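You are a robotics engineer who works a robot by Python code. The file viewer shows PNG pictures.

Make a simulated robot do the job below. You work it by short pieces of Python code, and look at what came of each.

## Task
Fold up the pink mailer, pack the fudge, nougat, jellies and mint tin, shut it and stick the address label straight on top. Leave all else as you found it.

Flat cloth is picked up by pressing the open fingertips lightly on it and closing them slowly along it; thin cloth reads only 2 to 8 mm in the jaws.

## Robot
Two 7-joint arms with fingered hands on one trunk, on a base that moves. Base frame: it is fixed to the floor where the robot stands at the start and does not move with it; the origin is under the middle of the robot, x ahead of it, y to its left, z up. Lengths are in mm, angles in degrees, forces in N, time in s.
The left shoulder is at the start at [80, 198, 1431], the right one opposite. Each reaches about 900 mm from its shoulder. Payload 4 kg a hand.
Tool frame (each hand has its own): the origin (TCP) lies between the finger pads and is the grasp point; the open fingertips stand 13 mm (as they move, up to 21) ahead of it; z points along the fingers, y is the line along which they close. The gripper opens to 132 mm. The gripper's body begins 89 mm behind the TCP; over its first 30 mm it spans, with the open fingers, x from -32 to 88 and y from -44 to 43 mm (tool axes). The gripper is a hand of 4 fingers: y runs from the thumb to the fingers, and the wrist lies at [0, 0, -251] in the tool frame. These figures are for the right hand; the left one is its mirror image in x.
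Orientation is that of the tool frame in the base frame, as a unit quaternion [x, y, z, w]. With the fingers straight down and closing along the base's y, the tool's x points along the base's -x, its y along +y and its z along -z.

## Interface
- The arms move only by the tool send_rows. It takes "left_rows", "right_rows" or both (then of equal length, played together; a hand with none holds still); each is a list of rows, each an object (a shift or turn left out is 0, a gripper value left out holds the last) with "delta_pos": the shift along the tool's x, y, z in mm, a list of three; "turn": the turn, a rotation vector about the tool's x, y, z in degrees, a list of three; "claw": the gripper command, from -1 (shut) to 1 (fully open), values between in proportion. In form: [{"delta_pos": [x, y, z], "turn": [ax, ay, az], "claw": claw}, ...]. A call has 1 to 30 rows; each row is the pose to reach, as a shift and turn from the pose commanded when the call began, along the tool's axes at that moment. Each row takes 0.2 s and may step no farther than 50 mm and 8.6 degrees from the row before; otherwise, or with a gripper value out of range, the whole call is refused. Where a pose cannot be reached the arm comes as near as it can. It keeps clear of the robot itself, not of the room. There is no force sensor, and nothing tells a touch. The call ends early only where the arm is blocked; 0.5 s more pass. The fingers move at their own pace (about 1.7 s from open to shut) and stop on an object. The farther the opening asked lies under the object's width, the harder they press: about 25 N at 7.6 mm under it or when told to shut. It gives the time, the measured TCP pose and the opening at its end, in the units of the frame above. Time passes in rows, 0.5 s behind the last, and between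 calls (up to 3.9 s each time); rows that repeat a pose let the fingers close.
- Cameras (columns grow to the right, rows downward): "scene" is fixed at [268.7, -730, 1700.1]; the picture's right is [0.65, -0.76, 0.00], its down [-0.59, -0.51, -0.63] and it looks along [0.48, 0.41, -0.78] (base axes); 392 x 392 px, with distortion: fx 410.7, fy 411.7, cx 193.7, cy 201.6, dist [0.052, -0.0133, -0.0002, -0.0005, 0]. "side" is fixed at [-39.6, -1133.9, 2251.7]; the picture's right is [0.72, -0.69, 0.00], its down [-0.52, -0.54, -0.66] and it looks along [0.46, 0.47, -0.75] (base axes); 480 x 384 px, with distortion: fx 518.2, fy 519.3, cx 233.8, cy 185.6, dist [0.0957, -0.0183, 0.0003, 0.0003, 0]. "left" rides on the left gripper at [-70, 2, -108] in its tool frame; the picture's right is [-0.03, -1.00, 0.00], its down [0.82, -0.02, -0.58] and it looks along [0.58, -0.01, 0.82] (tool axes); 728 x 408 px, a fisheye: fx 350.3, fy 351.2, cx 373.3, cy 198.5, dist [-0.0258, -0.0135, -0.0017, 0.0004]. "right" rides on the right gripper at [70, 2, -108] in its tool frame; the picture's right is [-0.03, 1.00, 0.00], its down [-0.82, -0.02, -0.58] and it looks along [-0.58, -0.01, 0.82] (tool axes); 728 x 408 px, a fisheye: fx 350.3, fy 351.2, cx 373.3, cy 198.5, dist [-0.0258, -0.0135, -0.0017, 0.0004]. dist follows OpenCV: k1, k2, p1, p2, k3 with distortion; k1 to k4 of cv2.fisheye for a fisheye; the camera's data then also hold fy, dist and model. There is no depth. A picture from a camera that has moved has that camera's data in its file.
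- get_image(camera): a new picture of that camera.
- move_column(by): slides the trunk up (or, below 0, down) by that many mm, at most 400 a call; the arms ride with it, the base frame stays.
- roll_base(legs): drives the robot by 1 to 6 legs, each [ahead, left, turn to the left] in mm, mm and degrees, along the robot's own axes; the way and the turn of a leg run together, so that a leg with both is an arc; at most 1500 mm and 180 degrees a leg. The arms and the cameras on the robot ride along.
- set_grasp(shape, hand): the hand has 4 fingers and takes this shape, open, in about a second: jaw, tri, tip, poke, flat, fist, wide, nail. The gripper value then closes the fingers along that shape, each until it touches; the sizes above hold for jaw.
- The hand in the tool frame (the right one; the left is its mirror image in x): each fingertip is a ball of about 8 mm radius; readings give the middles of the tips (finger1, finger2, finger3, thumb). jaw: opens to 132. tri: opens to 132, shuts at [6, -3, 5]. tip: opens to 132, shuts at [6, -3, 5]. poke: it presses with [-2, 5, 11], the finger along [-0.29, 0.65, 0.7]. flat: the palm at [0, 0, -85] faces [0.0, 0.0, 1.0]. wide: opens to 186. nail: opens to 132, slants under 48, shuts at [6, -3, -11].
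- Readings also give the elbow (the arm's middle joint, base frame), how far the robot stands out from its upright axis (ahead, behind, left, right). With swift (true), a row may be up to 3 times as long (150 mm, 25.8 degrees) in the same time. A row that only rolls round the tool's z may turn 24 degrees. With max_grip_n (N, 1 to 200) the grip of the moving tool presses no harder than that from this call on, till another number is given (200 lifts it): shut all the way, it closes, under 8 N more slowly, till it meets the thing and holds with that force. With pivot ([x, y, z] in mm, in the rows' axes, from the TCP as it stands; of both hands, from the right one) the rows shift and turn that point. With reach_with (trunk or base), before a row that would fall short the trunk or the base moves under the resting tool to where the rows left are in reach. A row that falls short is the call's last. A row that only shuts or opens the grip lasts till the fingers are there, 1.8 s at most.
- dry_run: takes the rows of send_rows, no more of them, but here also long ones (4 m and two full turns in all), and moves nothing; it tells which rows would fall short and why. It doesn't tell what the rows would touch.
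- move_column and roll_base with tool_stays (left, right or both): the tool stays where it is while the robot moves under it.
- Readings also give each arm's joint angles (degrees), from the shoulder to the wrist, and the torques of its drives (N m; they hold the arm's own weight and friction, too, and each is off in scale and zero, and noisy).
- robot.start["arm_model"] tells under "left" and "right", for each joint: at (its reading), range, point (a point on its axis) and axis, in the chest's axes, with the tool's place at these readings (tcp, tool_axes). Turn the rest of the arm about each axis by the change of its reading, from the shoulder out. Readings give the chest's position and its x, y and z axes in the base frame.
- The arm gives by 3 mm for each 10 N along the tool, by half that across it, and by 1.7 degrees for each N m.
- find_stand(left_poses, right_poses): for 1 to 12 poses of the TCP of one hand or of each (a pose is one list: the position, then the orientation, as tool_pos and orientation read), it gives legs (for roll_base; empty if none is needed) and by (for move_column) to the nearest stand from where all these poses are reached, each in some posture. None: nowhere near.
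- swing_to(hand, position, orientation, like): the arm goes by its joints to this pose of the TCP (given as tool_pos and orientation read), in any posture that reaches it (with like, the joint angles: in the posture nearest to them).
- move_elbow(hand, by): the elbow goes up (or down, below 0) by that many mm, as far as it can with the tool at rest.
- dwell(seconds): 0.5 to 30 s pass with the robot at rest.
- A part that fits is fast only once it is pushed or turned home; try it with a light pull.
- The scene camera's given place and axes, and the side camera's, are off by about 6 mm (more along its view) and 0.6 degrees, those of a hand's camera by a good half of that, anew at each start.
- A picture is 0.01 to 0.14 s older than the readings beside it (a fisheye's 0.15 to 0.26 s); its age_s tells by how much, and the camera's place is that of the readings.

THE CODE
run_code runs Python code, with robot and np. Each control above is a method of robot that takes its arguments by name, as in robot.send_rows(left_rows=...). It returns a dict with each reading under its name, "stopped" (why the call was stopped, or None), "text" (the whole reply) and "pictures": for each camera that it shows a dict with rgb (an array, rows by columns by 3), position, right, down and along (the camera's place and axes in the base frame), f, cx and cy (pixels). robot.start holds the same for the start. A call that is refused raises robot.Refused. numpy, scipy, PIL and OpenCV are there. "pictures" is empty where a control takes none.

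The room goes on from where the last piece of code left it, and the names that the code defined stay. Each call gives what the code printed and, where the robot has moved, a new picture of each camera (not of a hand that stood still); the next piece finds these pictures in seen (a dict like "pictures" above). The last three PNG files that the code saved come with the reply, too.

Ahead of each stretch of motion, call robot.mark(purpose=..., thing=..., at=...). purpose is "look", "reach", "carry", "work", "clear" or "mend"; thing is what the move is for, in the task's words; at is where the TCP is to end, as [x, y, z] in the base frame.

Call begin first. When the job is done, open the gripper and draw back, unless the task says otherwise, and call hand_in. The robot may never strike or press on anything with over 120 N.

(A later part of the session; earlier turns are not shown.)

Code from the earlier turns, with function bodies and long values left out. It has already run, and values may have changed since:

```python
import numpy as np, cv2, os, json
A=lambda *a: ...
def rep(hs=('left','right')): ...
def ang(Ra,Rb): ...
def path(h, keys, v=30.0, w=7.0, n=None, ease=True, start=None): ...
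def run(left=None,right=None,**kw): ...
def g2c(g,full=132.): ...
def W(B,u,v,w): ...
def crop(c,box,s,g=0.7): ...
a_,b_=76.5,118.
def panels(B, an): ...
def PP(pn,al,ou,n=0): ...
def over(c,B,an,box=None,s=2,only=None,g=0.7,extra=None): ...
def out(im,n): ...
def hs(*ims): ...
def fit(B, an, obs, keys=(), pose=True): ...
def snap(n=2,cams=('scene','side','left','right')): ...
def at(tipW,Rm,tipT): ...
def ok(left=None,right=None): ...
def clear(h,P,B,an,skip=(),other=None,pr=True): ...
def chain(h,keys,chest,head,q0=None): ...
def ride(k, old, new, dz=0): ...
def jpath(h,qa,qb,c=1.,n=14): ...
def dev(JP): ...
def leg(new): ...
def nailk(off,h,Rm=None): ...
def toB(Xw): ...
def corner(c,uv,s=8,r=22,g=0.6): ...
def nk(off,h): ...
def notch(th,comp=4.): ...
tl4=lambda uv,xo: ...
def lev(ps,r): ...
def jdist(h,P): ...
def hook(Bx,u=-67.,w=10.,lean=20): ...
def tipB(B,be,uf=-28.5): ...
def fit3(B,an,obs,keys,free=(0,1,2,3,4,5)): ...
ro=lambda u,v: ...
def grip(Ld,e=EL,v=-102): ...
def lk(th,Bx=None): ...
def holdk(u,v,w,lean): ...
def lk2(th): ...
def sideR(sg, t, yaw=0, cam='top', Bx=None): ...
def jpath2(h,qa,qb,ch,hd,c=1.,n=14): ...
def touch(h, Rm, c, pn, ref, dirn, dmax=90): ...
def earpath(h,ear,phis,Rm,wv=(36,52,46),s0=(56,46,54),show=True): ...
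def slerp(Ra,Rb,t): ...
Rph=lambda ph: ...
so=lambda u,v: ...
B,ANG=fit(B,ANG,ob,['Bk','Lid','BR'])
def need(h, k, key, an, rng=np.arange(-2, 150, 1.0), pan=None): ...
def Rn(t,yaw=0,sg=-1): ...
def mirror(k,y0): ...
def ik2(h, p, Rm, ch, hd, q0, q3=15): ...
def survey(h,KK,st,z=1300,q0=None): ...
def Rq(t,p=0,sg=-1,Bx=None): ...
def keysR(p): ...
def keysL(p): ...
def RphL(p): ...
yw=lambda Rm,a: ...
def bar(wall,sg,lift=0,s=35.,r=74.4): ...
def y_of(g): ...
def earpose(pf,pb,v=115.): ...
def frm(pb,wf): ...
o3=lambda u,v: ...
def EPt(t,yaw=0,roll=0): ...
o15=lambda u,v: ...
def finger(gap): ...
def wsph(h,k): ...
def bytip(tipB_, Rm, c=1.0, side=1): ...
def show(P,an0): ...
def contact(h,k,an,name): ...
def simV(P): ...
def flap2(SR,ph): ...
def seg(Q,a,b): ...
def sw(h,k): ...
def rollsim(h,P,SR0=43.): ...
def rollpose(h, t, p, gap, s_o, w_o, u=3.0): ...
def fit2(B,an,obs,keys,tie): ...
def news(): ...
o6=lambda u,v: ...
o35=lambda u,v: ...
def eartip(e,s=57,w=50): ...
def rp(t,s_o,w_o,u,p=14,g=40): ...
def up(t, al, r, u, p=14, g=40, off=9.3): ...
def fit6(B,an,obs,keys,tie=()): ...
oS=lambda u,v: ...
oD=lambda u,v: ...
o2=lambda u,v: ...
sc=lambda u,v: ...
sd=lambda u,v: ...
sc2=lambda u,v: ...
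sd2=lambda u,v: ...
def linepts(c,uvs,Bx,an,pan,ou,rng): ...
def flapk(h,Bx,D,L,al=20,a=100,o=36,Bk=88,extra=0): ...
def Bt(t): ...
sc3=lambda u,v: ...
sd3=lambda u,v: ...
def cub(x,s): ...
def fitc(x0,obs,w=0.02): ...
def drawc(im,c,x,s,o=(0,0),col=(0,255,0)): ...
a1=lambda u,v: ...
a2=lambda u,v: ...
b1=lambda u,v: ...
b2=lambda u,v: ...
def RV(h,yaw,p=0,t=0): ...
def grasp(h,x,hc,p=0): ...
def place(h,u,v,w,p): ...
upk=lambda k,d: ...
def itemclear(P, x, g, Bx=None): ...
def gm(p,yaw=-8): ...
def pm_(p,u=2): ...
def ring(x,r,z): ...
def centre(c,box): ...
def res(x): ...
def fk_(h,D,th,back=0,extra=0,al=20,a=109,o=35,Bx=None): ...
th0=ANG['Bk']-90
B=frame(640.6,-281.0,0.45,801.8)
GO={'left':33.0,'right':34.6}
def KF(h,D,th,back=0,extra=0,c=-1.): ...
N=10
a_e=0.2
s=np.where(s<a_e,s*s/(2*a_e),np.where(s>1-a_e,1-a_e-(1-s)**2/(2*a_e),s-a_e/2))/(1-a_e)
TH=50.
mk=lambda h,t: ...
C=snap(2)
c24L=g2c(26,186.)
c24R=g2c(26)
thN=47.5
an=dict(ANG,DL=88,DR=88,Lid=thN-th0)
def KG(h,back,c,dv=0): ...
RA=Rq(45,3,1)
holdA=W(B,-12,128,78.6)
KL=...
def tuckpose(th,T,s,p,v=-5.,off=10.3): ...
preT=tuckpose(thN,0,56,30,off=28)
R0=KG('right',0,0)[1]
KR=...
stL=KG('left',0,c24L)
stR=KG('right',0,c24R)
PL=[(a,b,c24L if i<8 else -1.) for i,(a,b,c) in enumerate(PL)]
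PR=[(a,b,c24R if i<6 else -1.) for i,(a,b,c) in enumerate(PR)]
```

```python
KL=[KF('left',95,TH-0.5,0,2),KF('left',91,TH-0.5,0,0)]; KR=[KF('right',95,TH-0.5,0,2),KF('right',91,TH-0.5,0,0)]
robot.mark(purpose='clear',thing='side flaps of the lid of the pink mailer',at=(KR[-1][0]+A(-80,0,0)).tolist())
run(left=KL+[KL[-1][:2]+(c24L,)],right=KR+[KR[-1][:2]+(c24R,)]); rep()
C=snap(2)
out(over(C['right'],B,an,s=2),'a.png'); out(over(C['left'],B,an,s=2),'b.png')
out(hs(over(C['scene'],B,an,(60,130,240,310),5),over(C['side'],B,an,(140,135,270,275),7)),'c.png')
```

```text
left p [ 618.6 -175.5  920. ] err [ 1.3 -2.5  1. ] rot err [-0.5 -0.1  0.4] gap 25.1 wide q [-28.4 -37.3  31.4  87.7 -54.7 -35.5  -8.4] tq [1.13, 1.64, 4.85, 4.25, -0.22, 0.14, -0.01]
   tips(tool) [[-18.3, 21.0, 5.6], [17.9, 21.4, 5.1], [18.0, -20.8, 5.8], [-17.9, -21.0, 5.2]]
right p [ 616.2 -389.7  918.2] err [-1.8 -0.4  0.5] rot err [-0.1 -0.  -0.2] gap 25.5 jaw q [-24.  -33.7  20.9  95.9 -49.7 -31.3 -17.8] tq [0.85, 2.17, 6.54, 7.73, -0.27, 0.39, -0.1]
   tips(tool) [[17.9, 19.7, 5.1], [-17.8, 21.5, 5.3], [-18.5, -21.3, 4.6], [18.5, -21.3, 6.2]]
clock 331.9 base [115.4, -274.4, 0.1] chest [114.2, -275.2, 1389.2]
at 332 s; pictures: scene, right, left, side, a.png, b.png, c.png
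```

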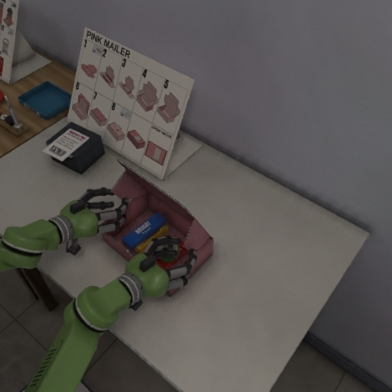

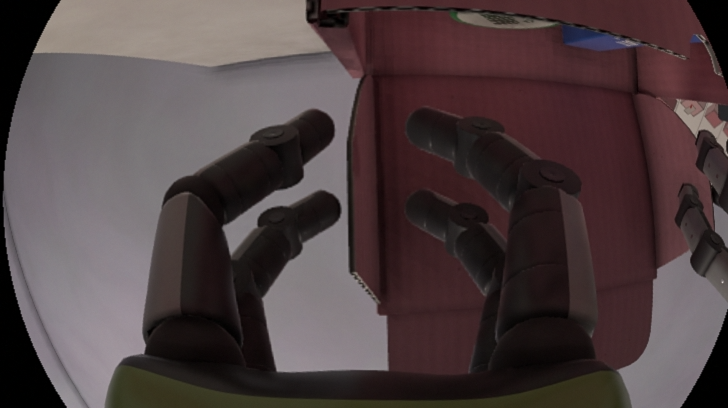

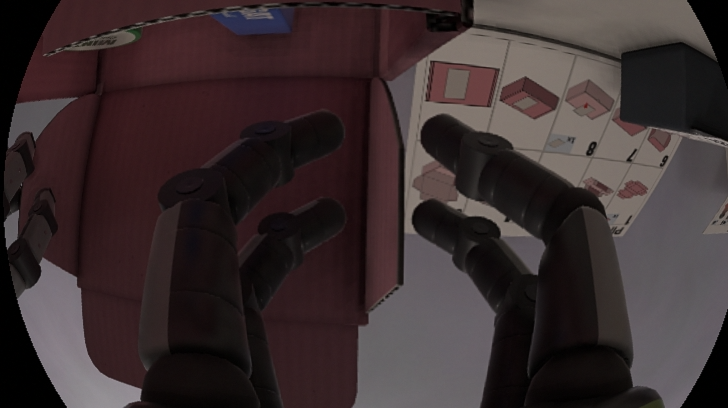

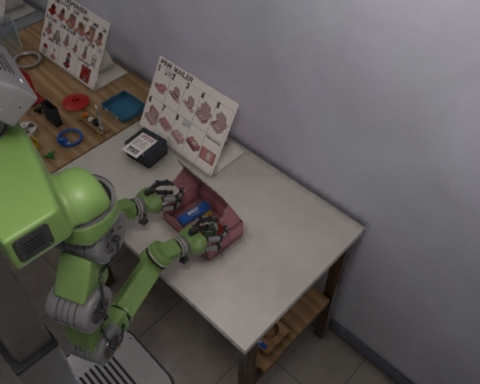

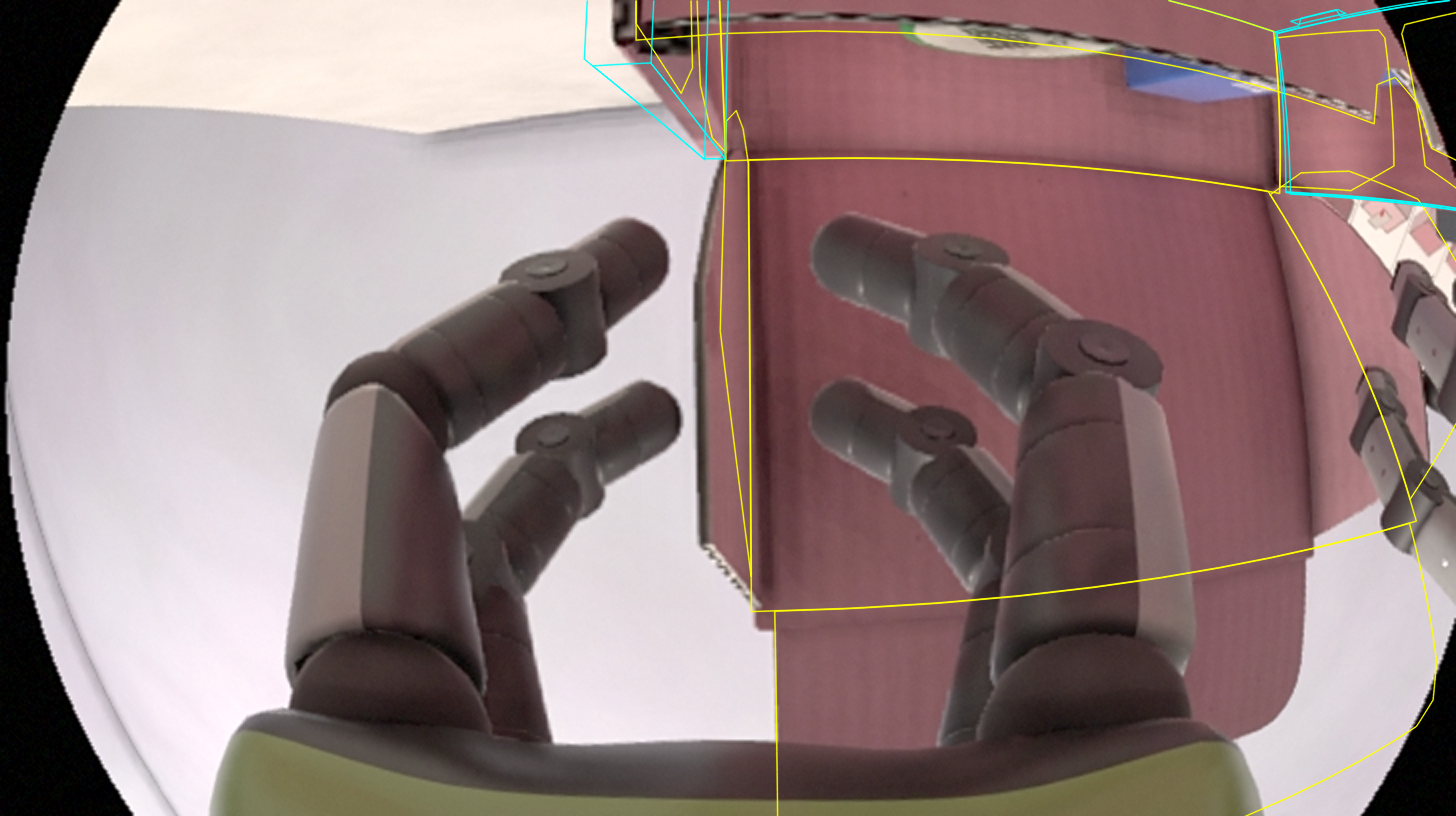

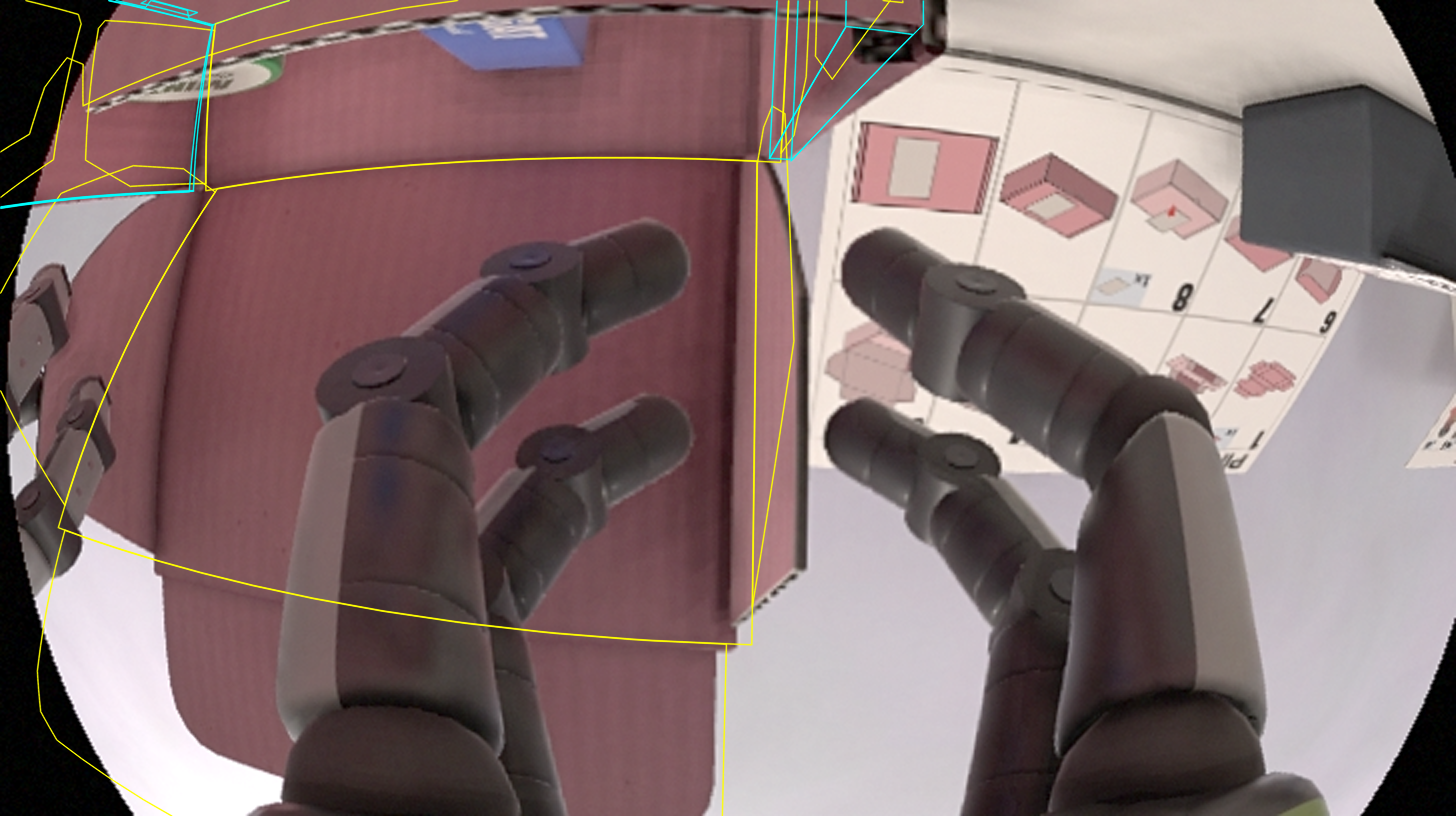

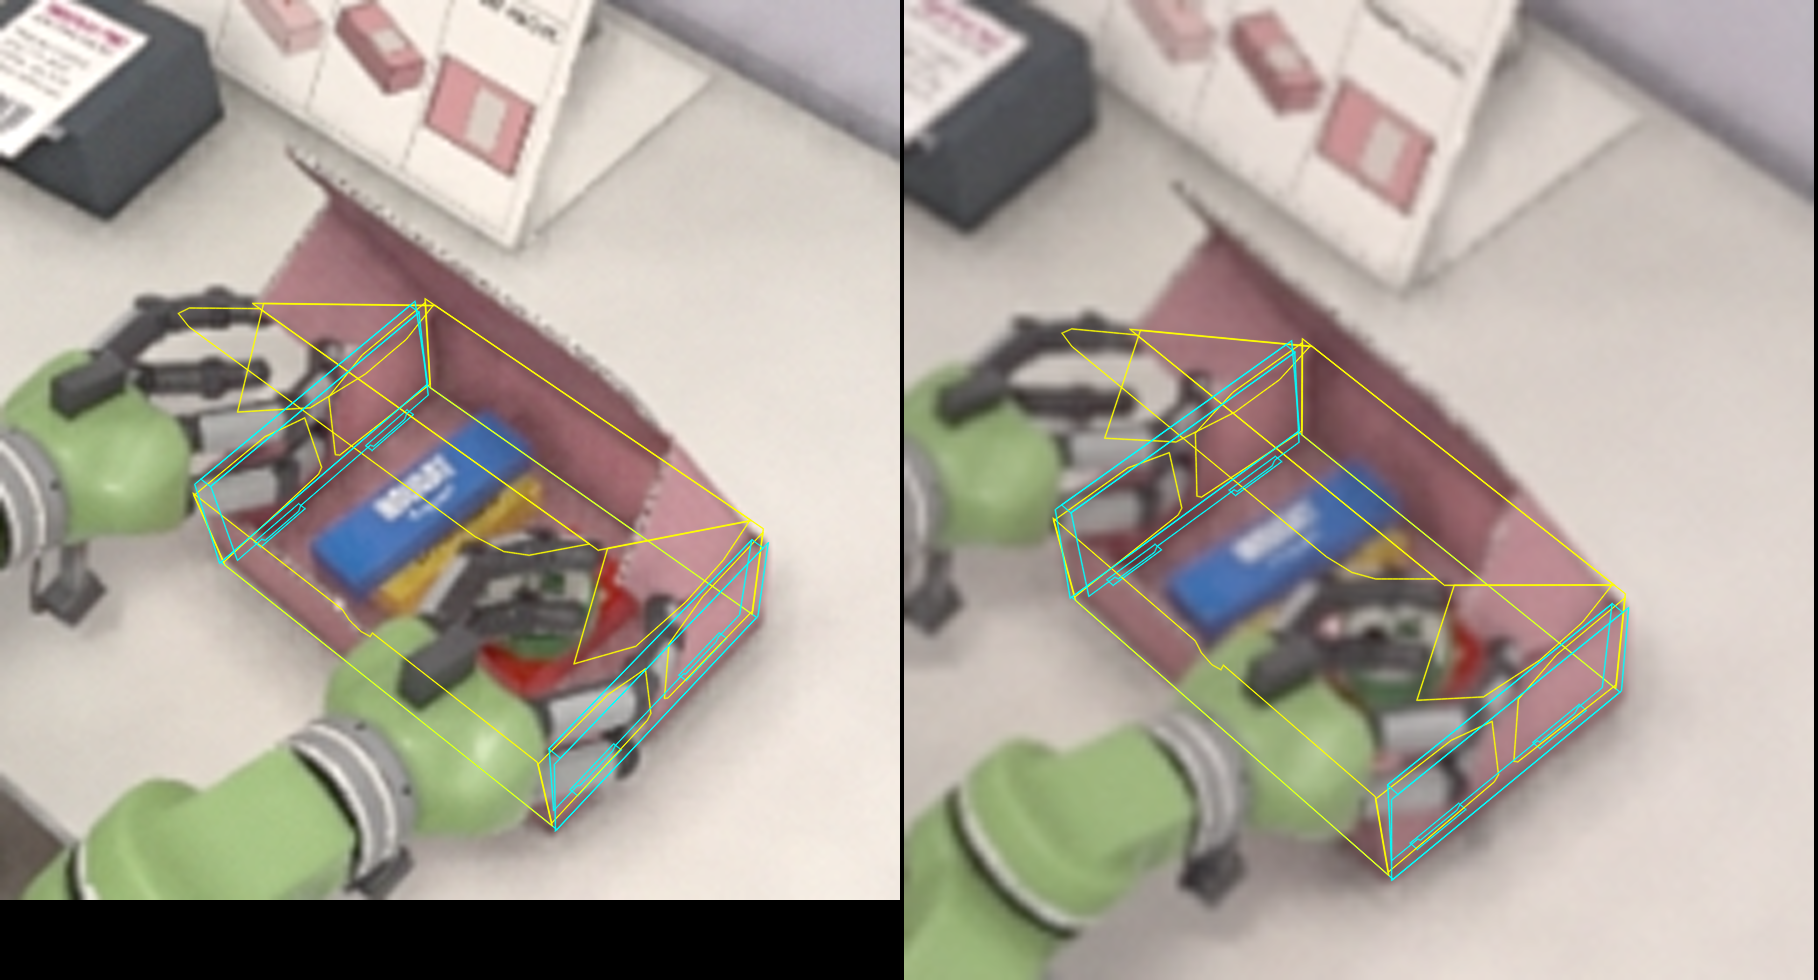

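```python
C=snap(1,['scene','side','left','right']) if True else None
from PIL import Image
def save(im,n): Image.fromarray(im).save(n)
print({k:C[k]['rgb'].shape for k in C})
```

```text
{'scene': (392, 392, 3), 'side': (384, 480, 3), 'left': (408, 728, 3), 'right': (408, 728, 3)}
at 332 s; pictures: none, as the robot has not moved
```

```python
an=dict(ANG); an.update(Lid=22+90-85.5,DL=75,DR=75,Tk=0)
only=['Lid','Tk','DL','DR','F','TL','TR','SL','SR']
im1=over(C['scene'],B,an,None,3,only); im2=over(C['side'],B,an,(120,60,400,340),4,only)
save(im1,'a.png'); save(im2,'b.png')
save(np.vstack([over(C['left'],B,an,None,2,only),over(C['right'],B,an,None,2,only)]),'c.png')
```

```text
at 332 s; pictures: a.png, b.png, c.png
```

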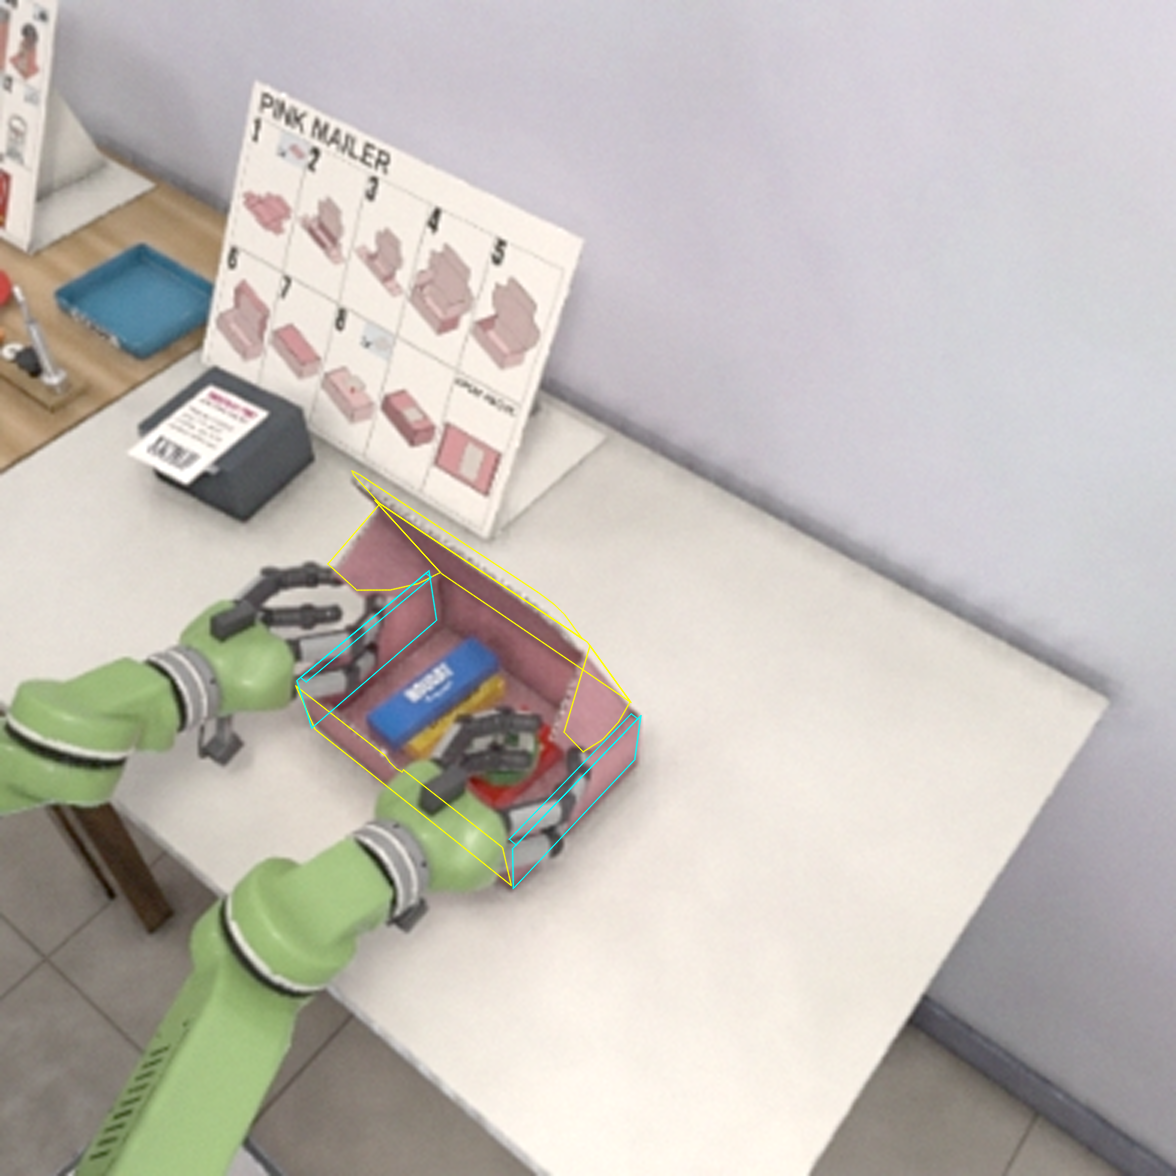

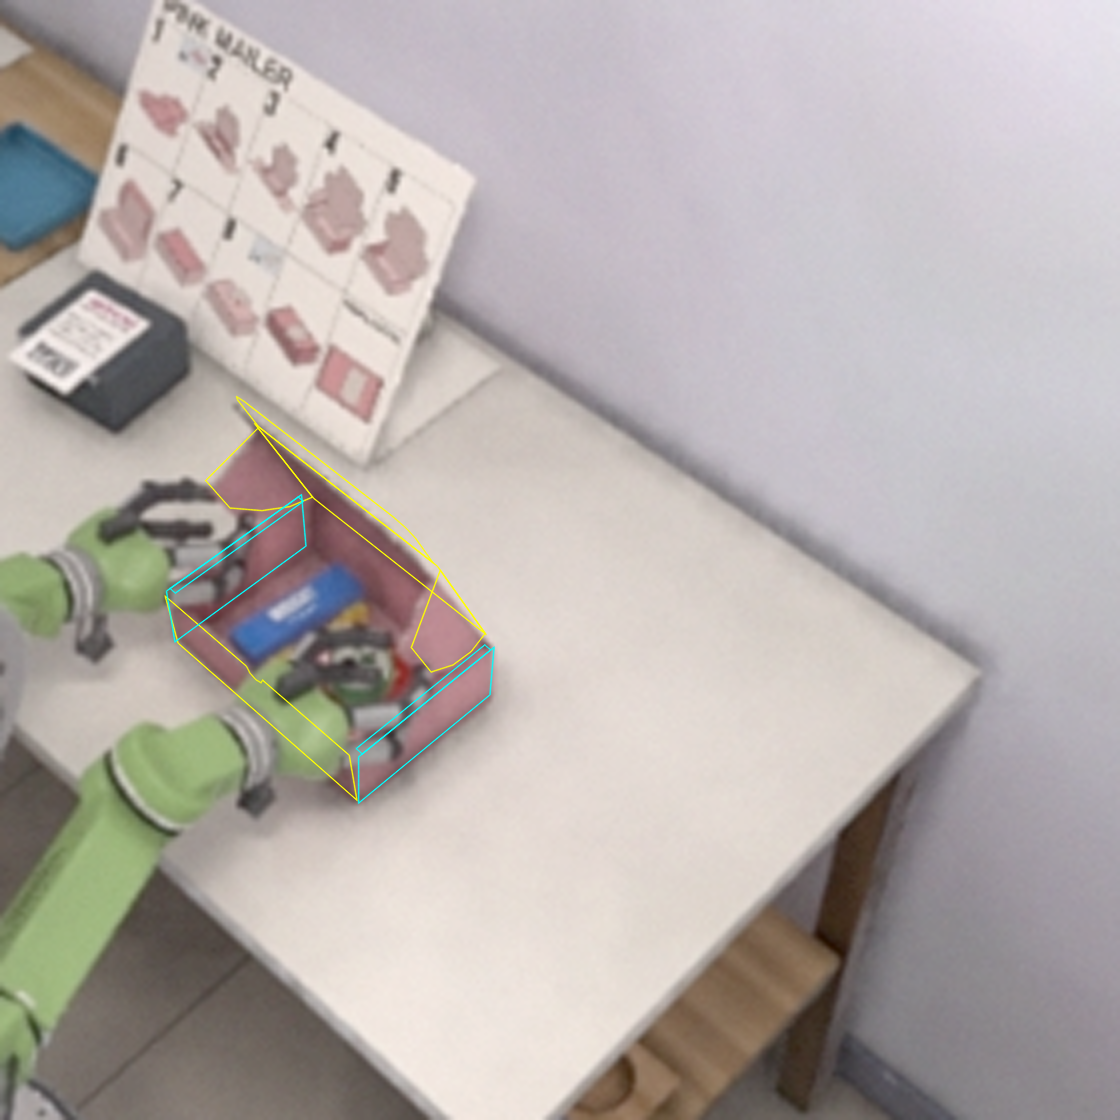

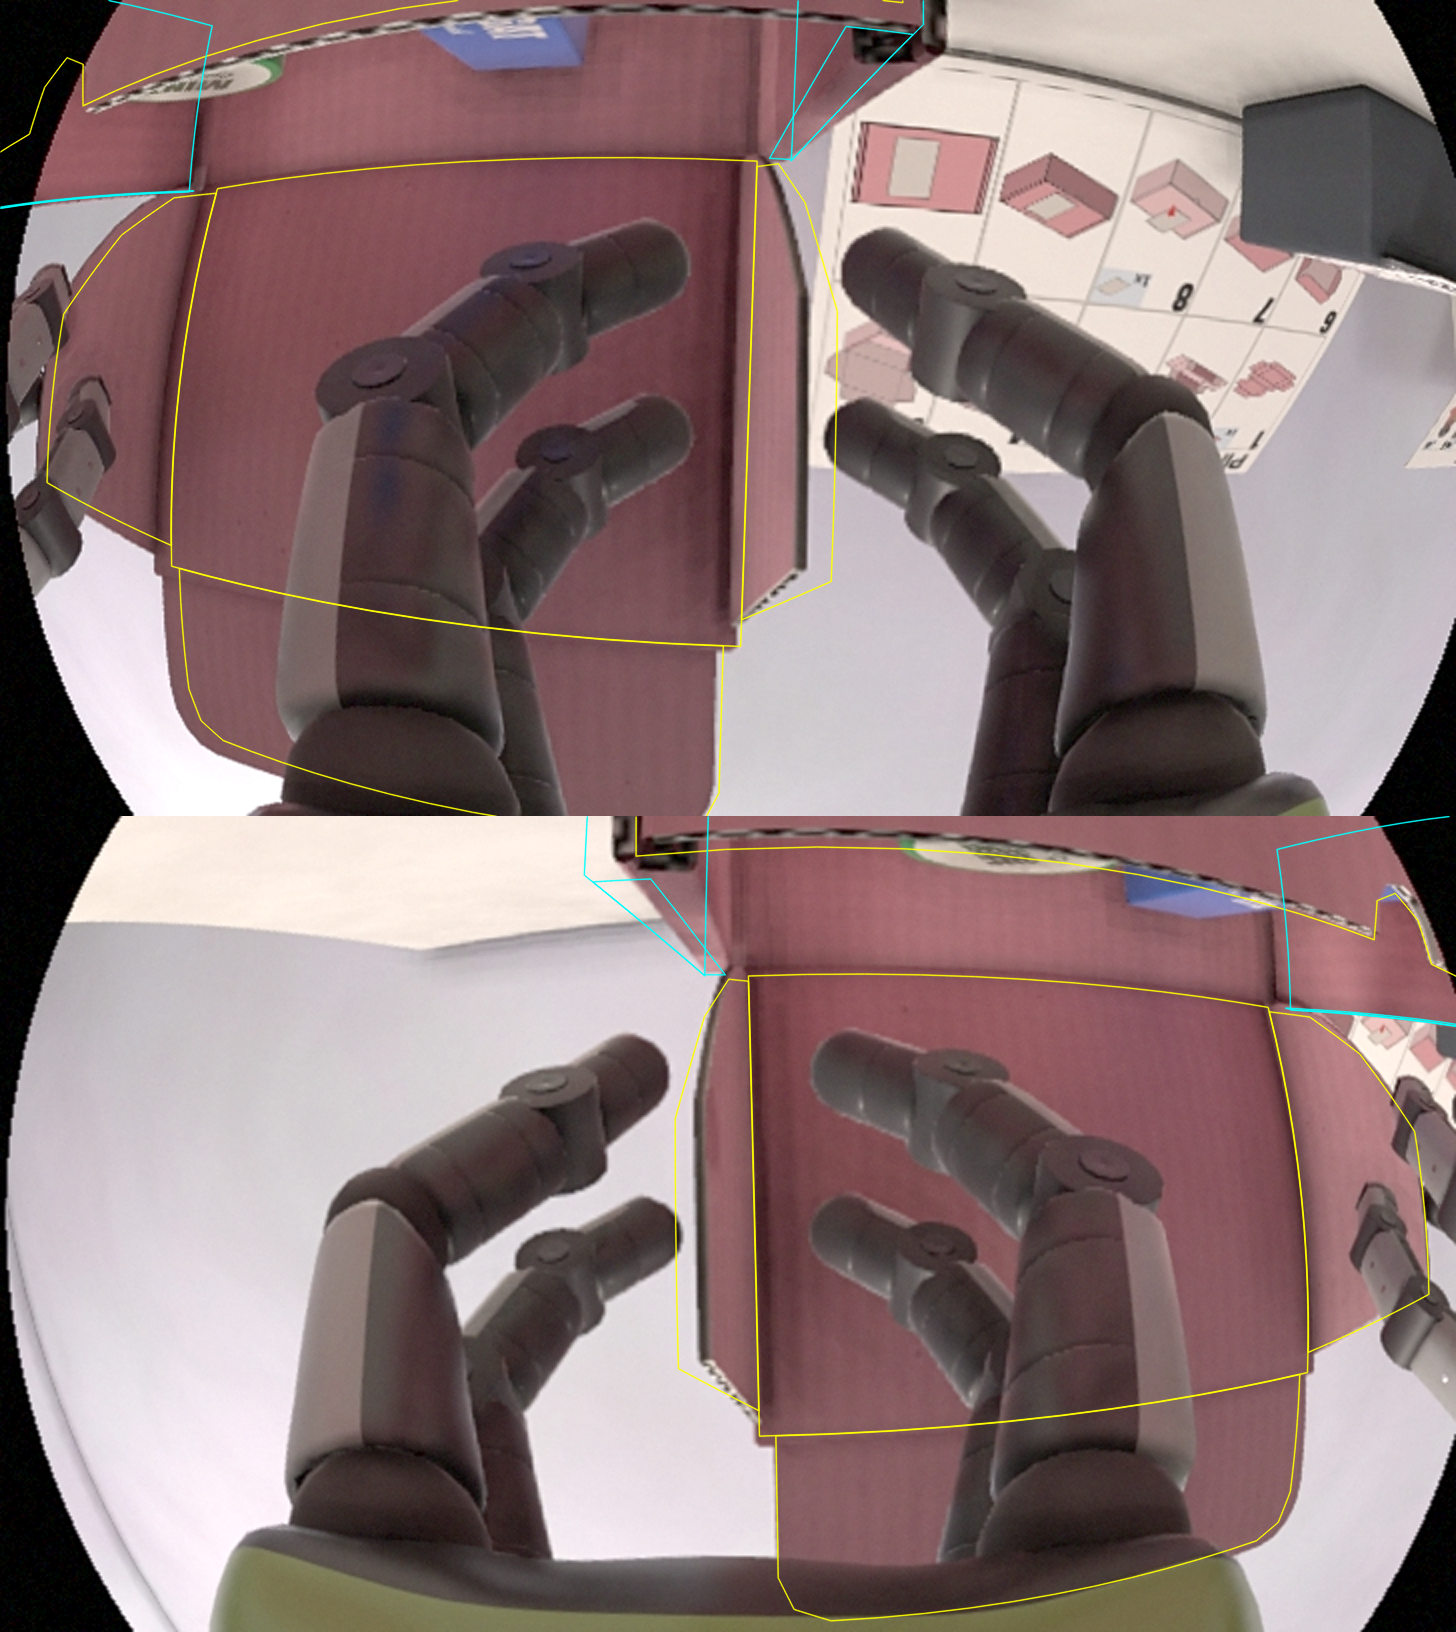

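```python
save(np.hstack([crop(C['left'],(340,40,440,340),5,0.6),crop(C['right'],(310,40,410,340),5,0.6)]),'a.png')
save(np.hstack([crop(C['left'],(0,60,130,340),5,0.6),crop(C['right'],(598,60,728,340),5,0.6)]),'b.png')
save(np.hstack([crop(C['scene'],(100,145,225,270),7,0.7),crop(C['side'],(165,150,255,240),9,0.7)[:810].copy() if False else cv2.resize(crop(C['side'],(165,150,255,240),9,0.7),(875,875))]),'c.png')
```

```text
at 332 s; pictures: a.png, b.png, c.png
```

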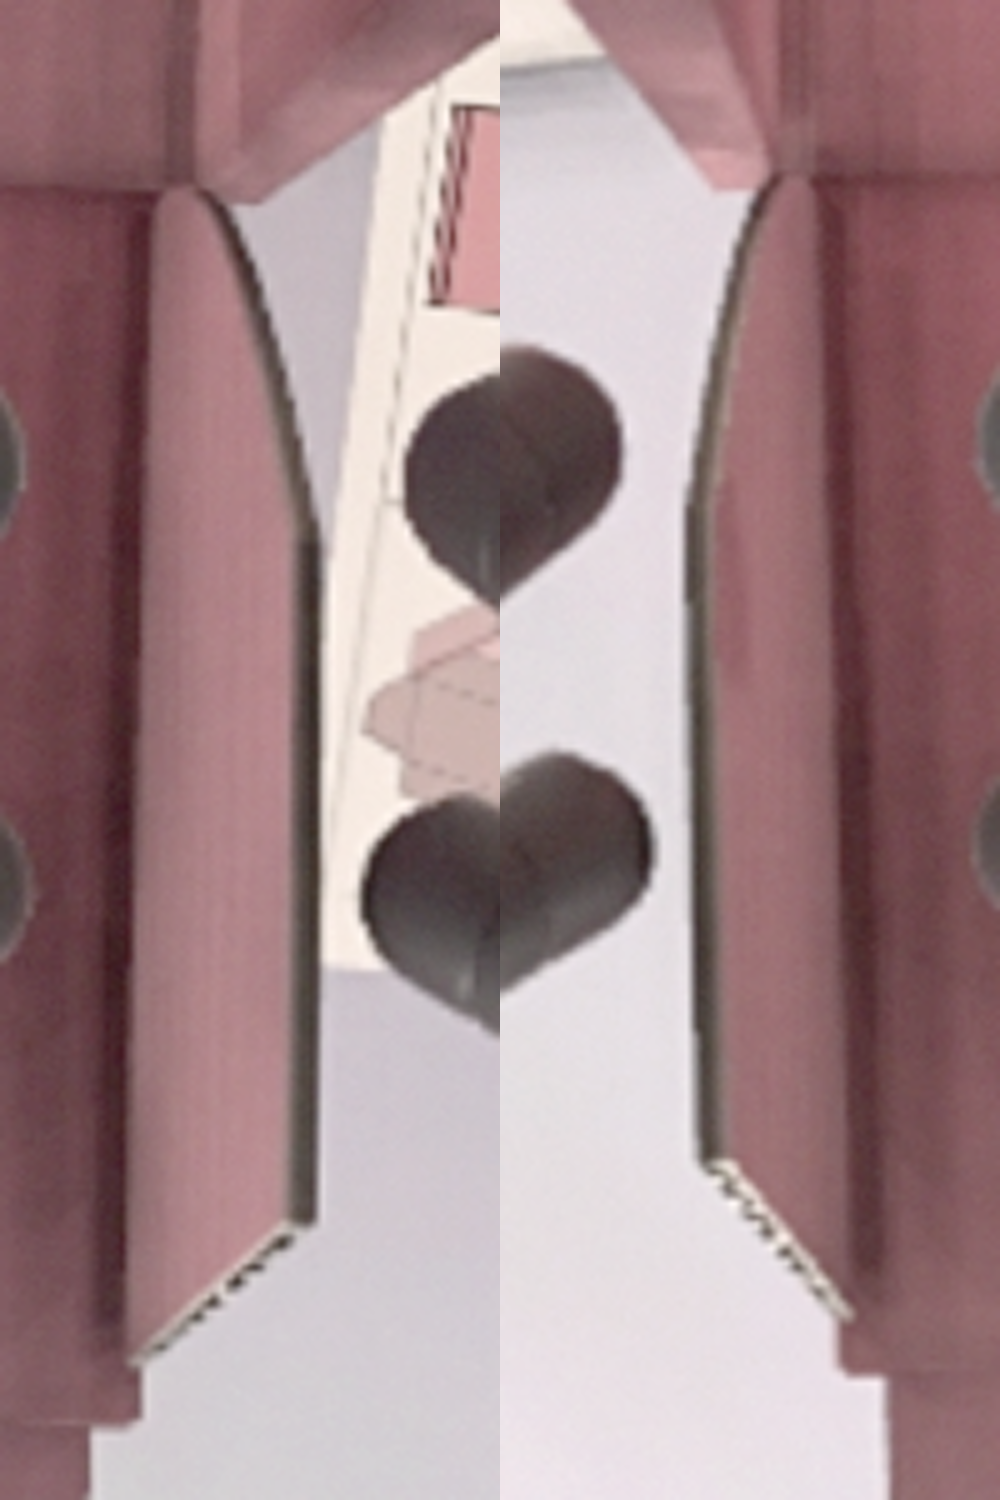

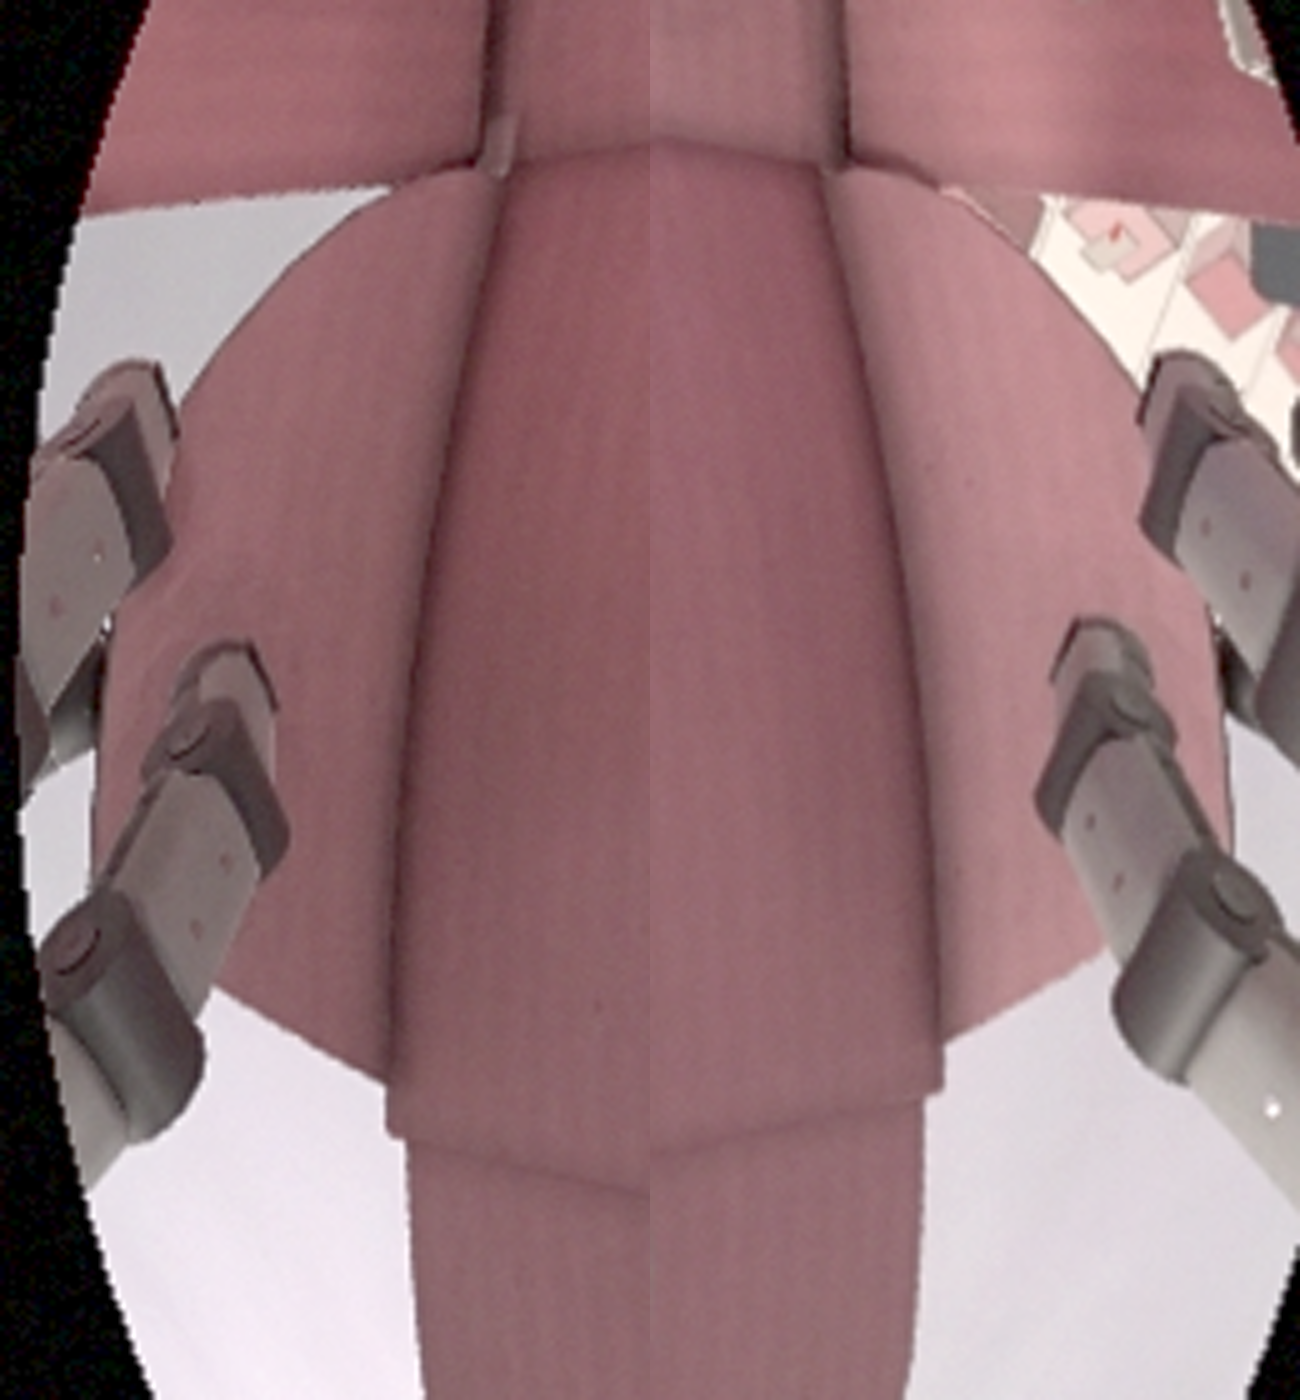

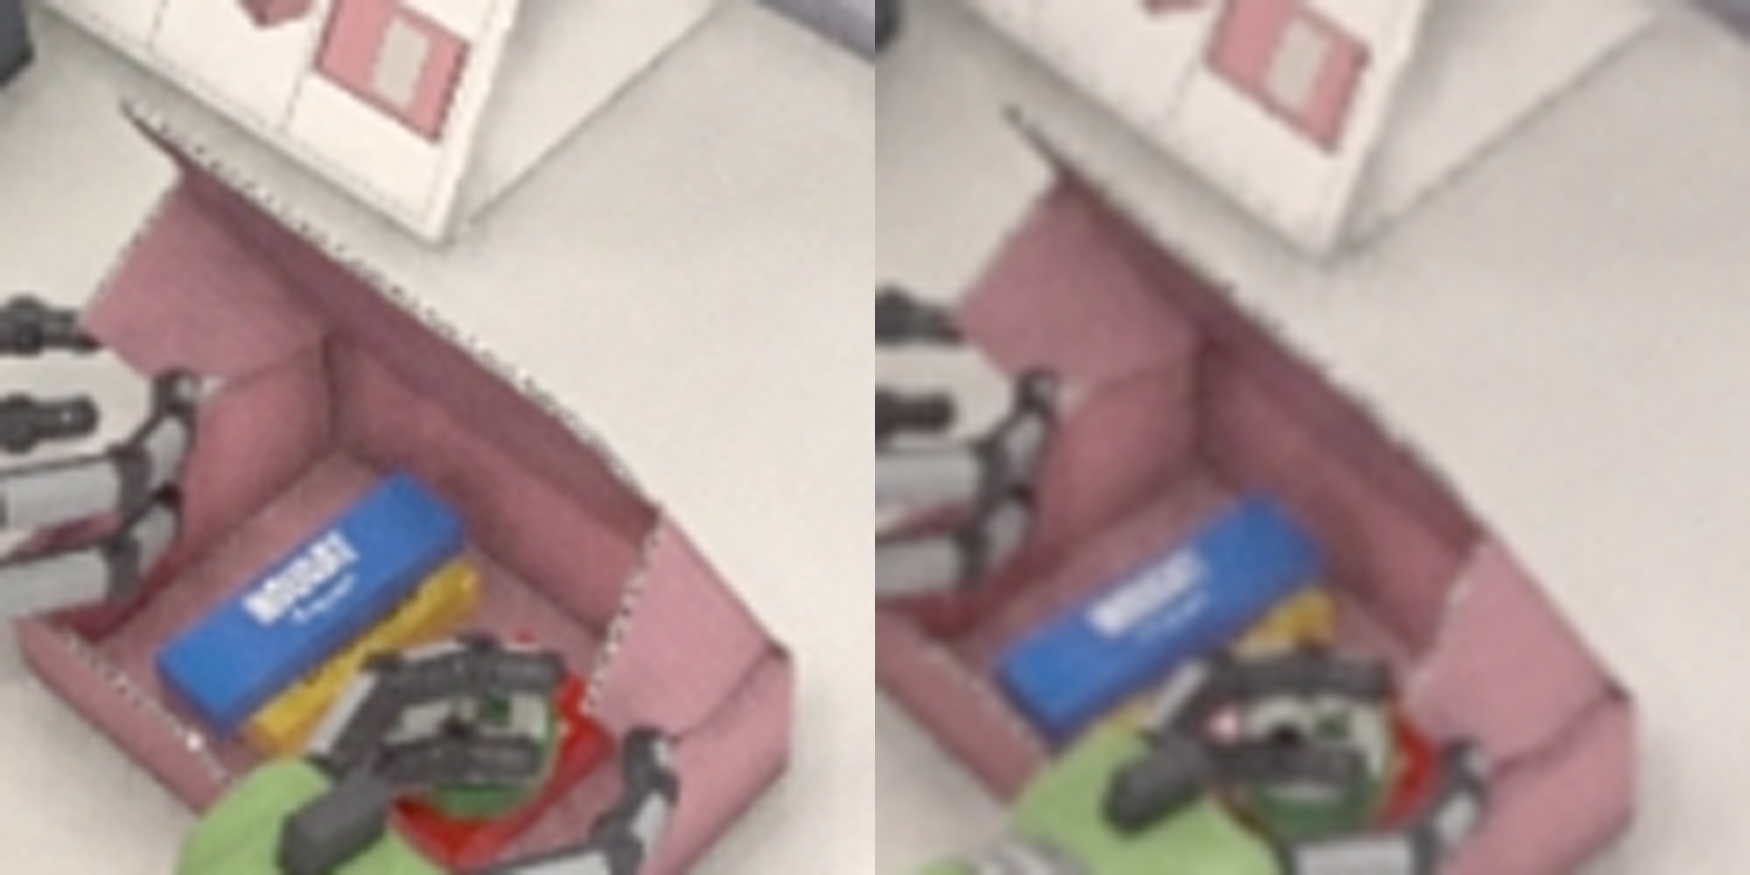

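```python
def uvp(x,y,o,s,dx=0): return A((x-dx+.5)/s-.5+o[0],(y+.5)/s-.5+o[1])
L_,R_=C['left'],C['right']
obs=[(L_,uvp(290,1222,(340,40),5),'DL',121,61.5),(L_,uvp(295,540,(340,40),5),'DL',65,61.5),(L_,uvp(132,1362,(340,40),5),'DL',140,0),(L_,uvp(92,1428,(340,40),5),'Tk',102.5,0),
(R_,uvp(722,1160,(310,40),5,500),'DR',121,61.5),(R_,uvp(708,512,(310,40),5,500),'DR',65,61.5),(R_,uvp(850,1318,(310,40),5,500),'DR',140,0),(R_,uvp(887,1376,(310,40),5,500),'Tk',-102.5,0),
(L_,uvp(387,1087,(0,60),5),'DR',140,0),(L_,uvp(406,1138,(0,60),5),'Tk',-102.5,0),(L_,uvp(507,168,(0,60),5),'Lid',-107.5,0),
(R_,uvp(943,1043,(598,60),5,650),'DL',140,0),(R_,uvp(925,1097,(598,60),5,650),'Tk',102.5,0),(R_,uvp(820,170,(598,60),5,650),'Lid',107.5,0),
(L_,uvp(160,195,(340,40),5),'Lid',107.5,0),(R_,uvp(812,180,(310,40),5,500),'Lid',-107.5,0),
(C['scene'],uvp(82,325,(100,145),7),'DL',121,61.5),(C['scene'],uvp(182,175,(100,145),7),'DL',140,0),(C['scene'],uvp(588,712,(100,145),7),'DR',121,61.5),(C['scene'],uvp(658,515,(100,145),7),'DR',140,0),
]
B1,an1=fit(B,an,obs,('Lid','DL','DR'))
print(a_,b_, an1['Lid']+an1['Bk']-90)
pn=panels(B1,an1)
for k in('DL','DR'):
    for q in pn[k][4]: print(k,q,np.round((PP(pn[k],*q)-B1[0])@B1[1],1),np.round((PP(pn[k],*q,-2.5)-B1[0])@B1[1],1))
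for k in ('SL','TL','IL','SR','TR','IR','F'):
    print(k,np.round((pn[k][0]-B1[0])@B1[1],1),np.round(pn[k][3]@B1[1],2))
save(np.vstack([over(C['left'],B1,an1,None,2,only),over(C['right'],B1,an1,None,2,only)]),'c.png')
```

```text
fit [ 638.5 -281.7   -0.8] {'Lid': 28.8, 'DL': 82.5, 'DR': 82.5} res [0.9 2.1 2.7 1.5 4.7 1.5 3.3 1.5 2.7 1.2 2.2 0.6 0.2 1.3 2.8 4.2 1.3 0.8 1.8 0.3]
76.5 118.0 24.314619508323347
DL (2, 0) [ 81.3 107.5  73.1] [ 81.6 110.   73.2]
DL (11, 21) [ 58.6 110.3  72.7] [ 58.9 112.7  72.9]
DL (32, 42) [ 31.  113.   83.3] [ 31.3 115.5  83.4]
DL (65, 61.5) [ -0.2 115.6 105.4] [  0.1 118.  105.5]
DL (121, 61.5) [-23.3 115.6 156.4] [-23.  118.  156.6]
DL (140, 0) [ 24.5 107.5 198.9] [ 24.8 110.  199. ]
DR (2, 0) [  81.3 -107.5   73.1] [  81.6 -110.    73.2]
DR (11, 21) [  58.6 -110.2   72.7] [  58.9 -112.7   72.9]
DR (32, 42) [  31.  -113.    83.3] [  31.3 -115.4   83.4]
DR (65, 61.5) [  -0.2 -115.5  105.4] [   0.1 -118.   105.5]
DR (121, 61.5) [ -23.3 -115.5  156.4] [ -23.  -118.   156.6]
DR (140, 0) [  24.5 -107.5  198.9] [  24.8 -110.   199. ]
SL [  0. 118.   0.] [ 0. -1.  0.]
TL [  0. 118.  71.] [-0. -0. -1.]
IL [ -0. 111.  71.] [-0.  1. -0.]
SR [  -0. -118.    0.] [-0.   1.   0.1]
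TR [  -0.  -121.7   70.9] [-0.   0.1 -1. ]
IR [  -0.  -114.7   71.3] [ 0.  -1.  -0.1]
F [-76.5  -0.    0. ] [ 1.  -0.   0.1]
at 332 s; pictures: c.png
```

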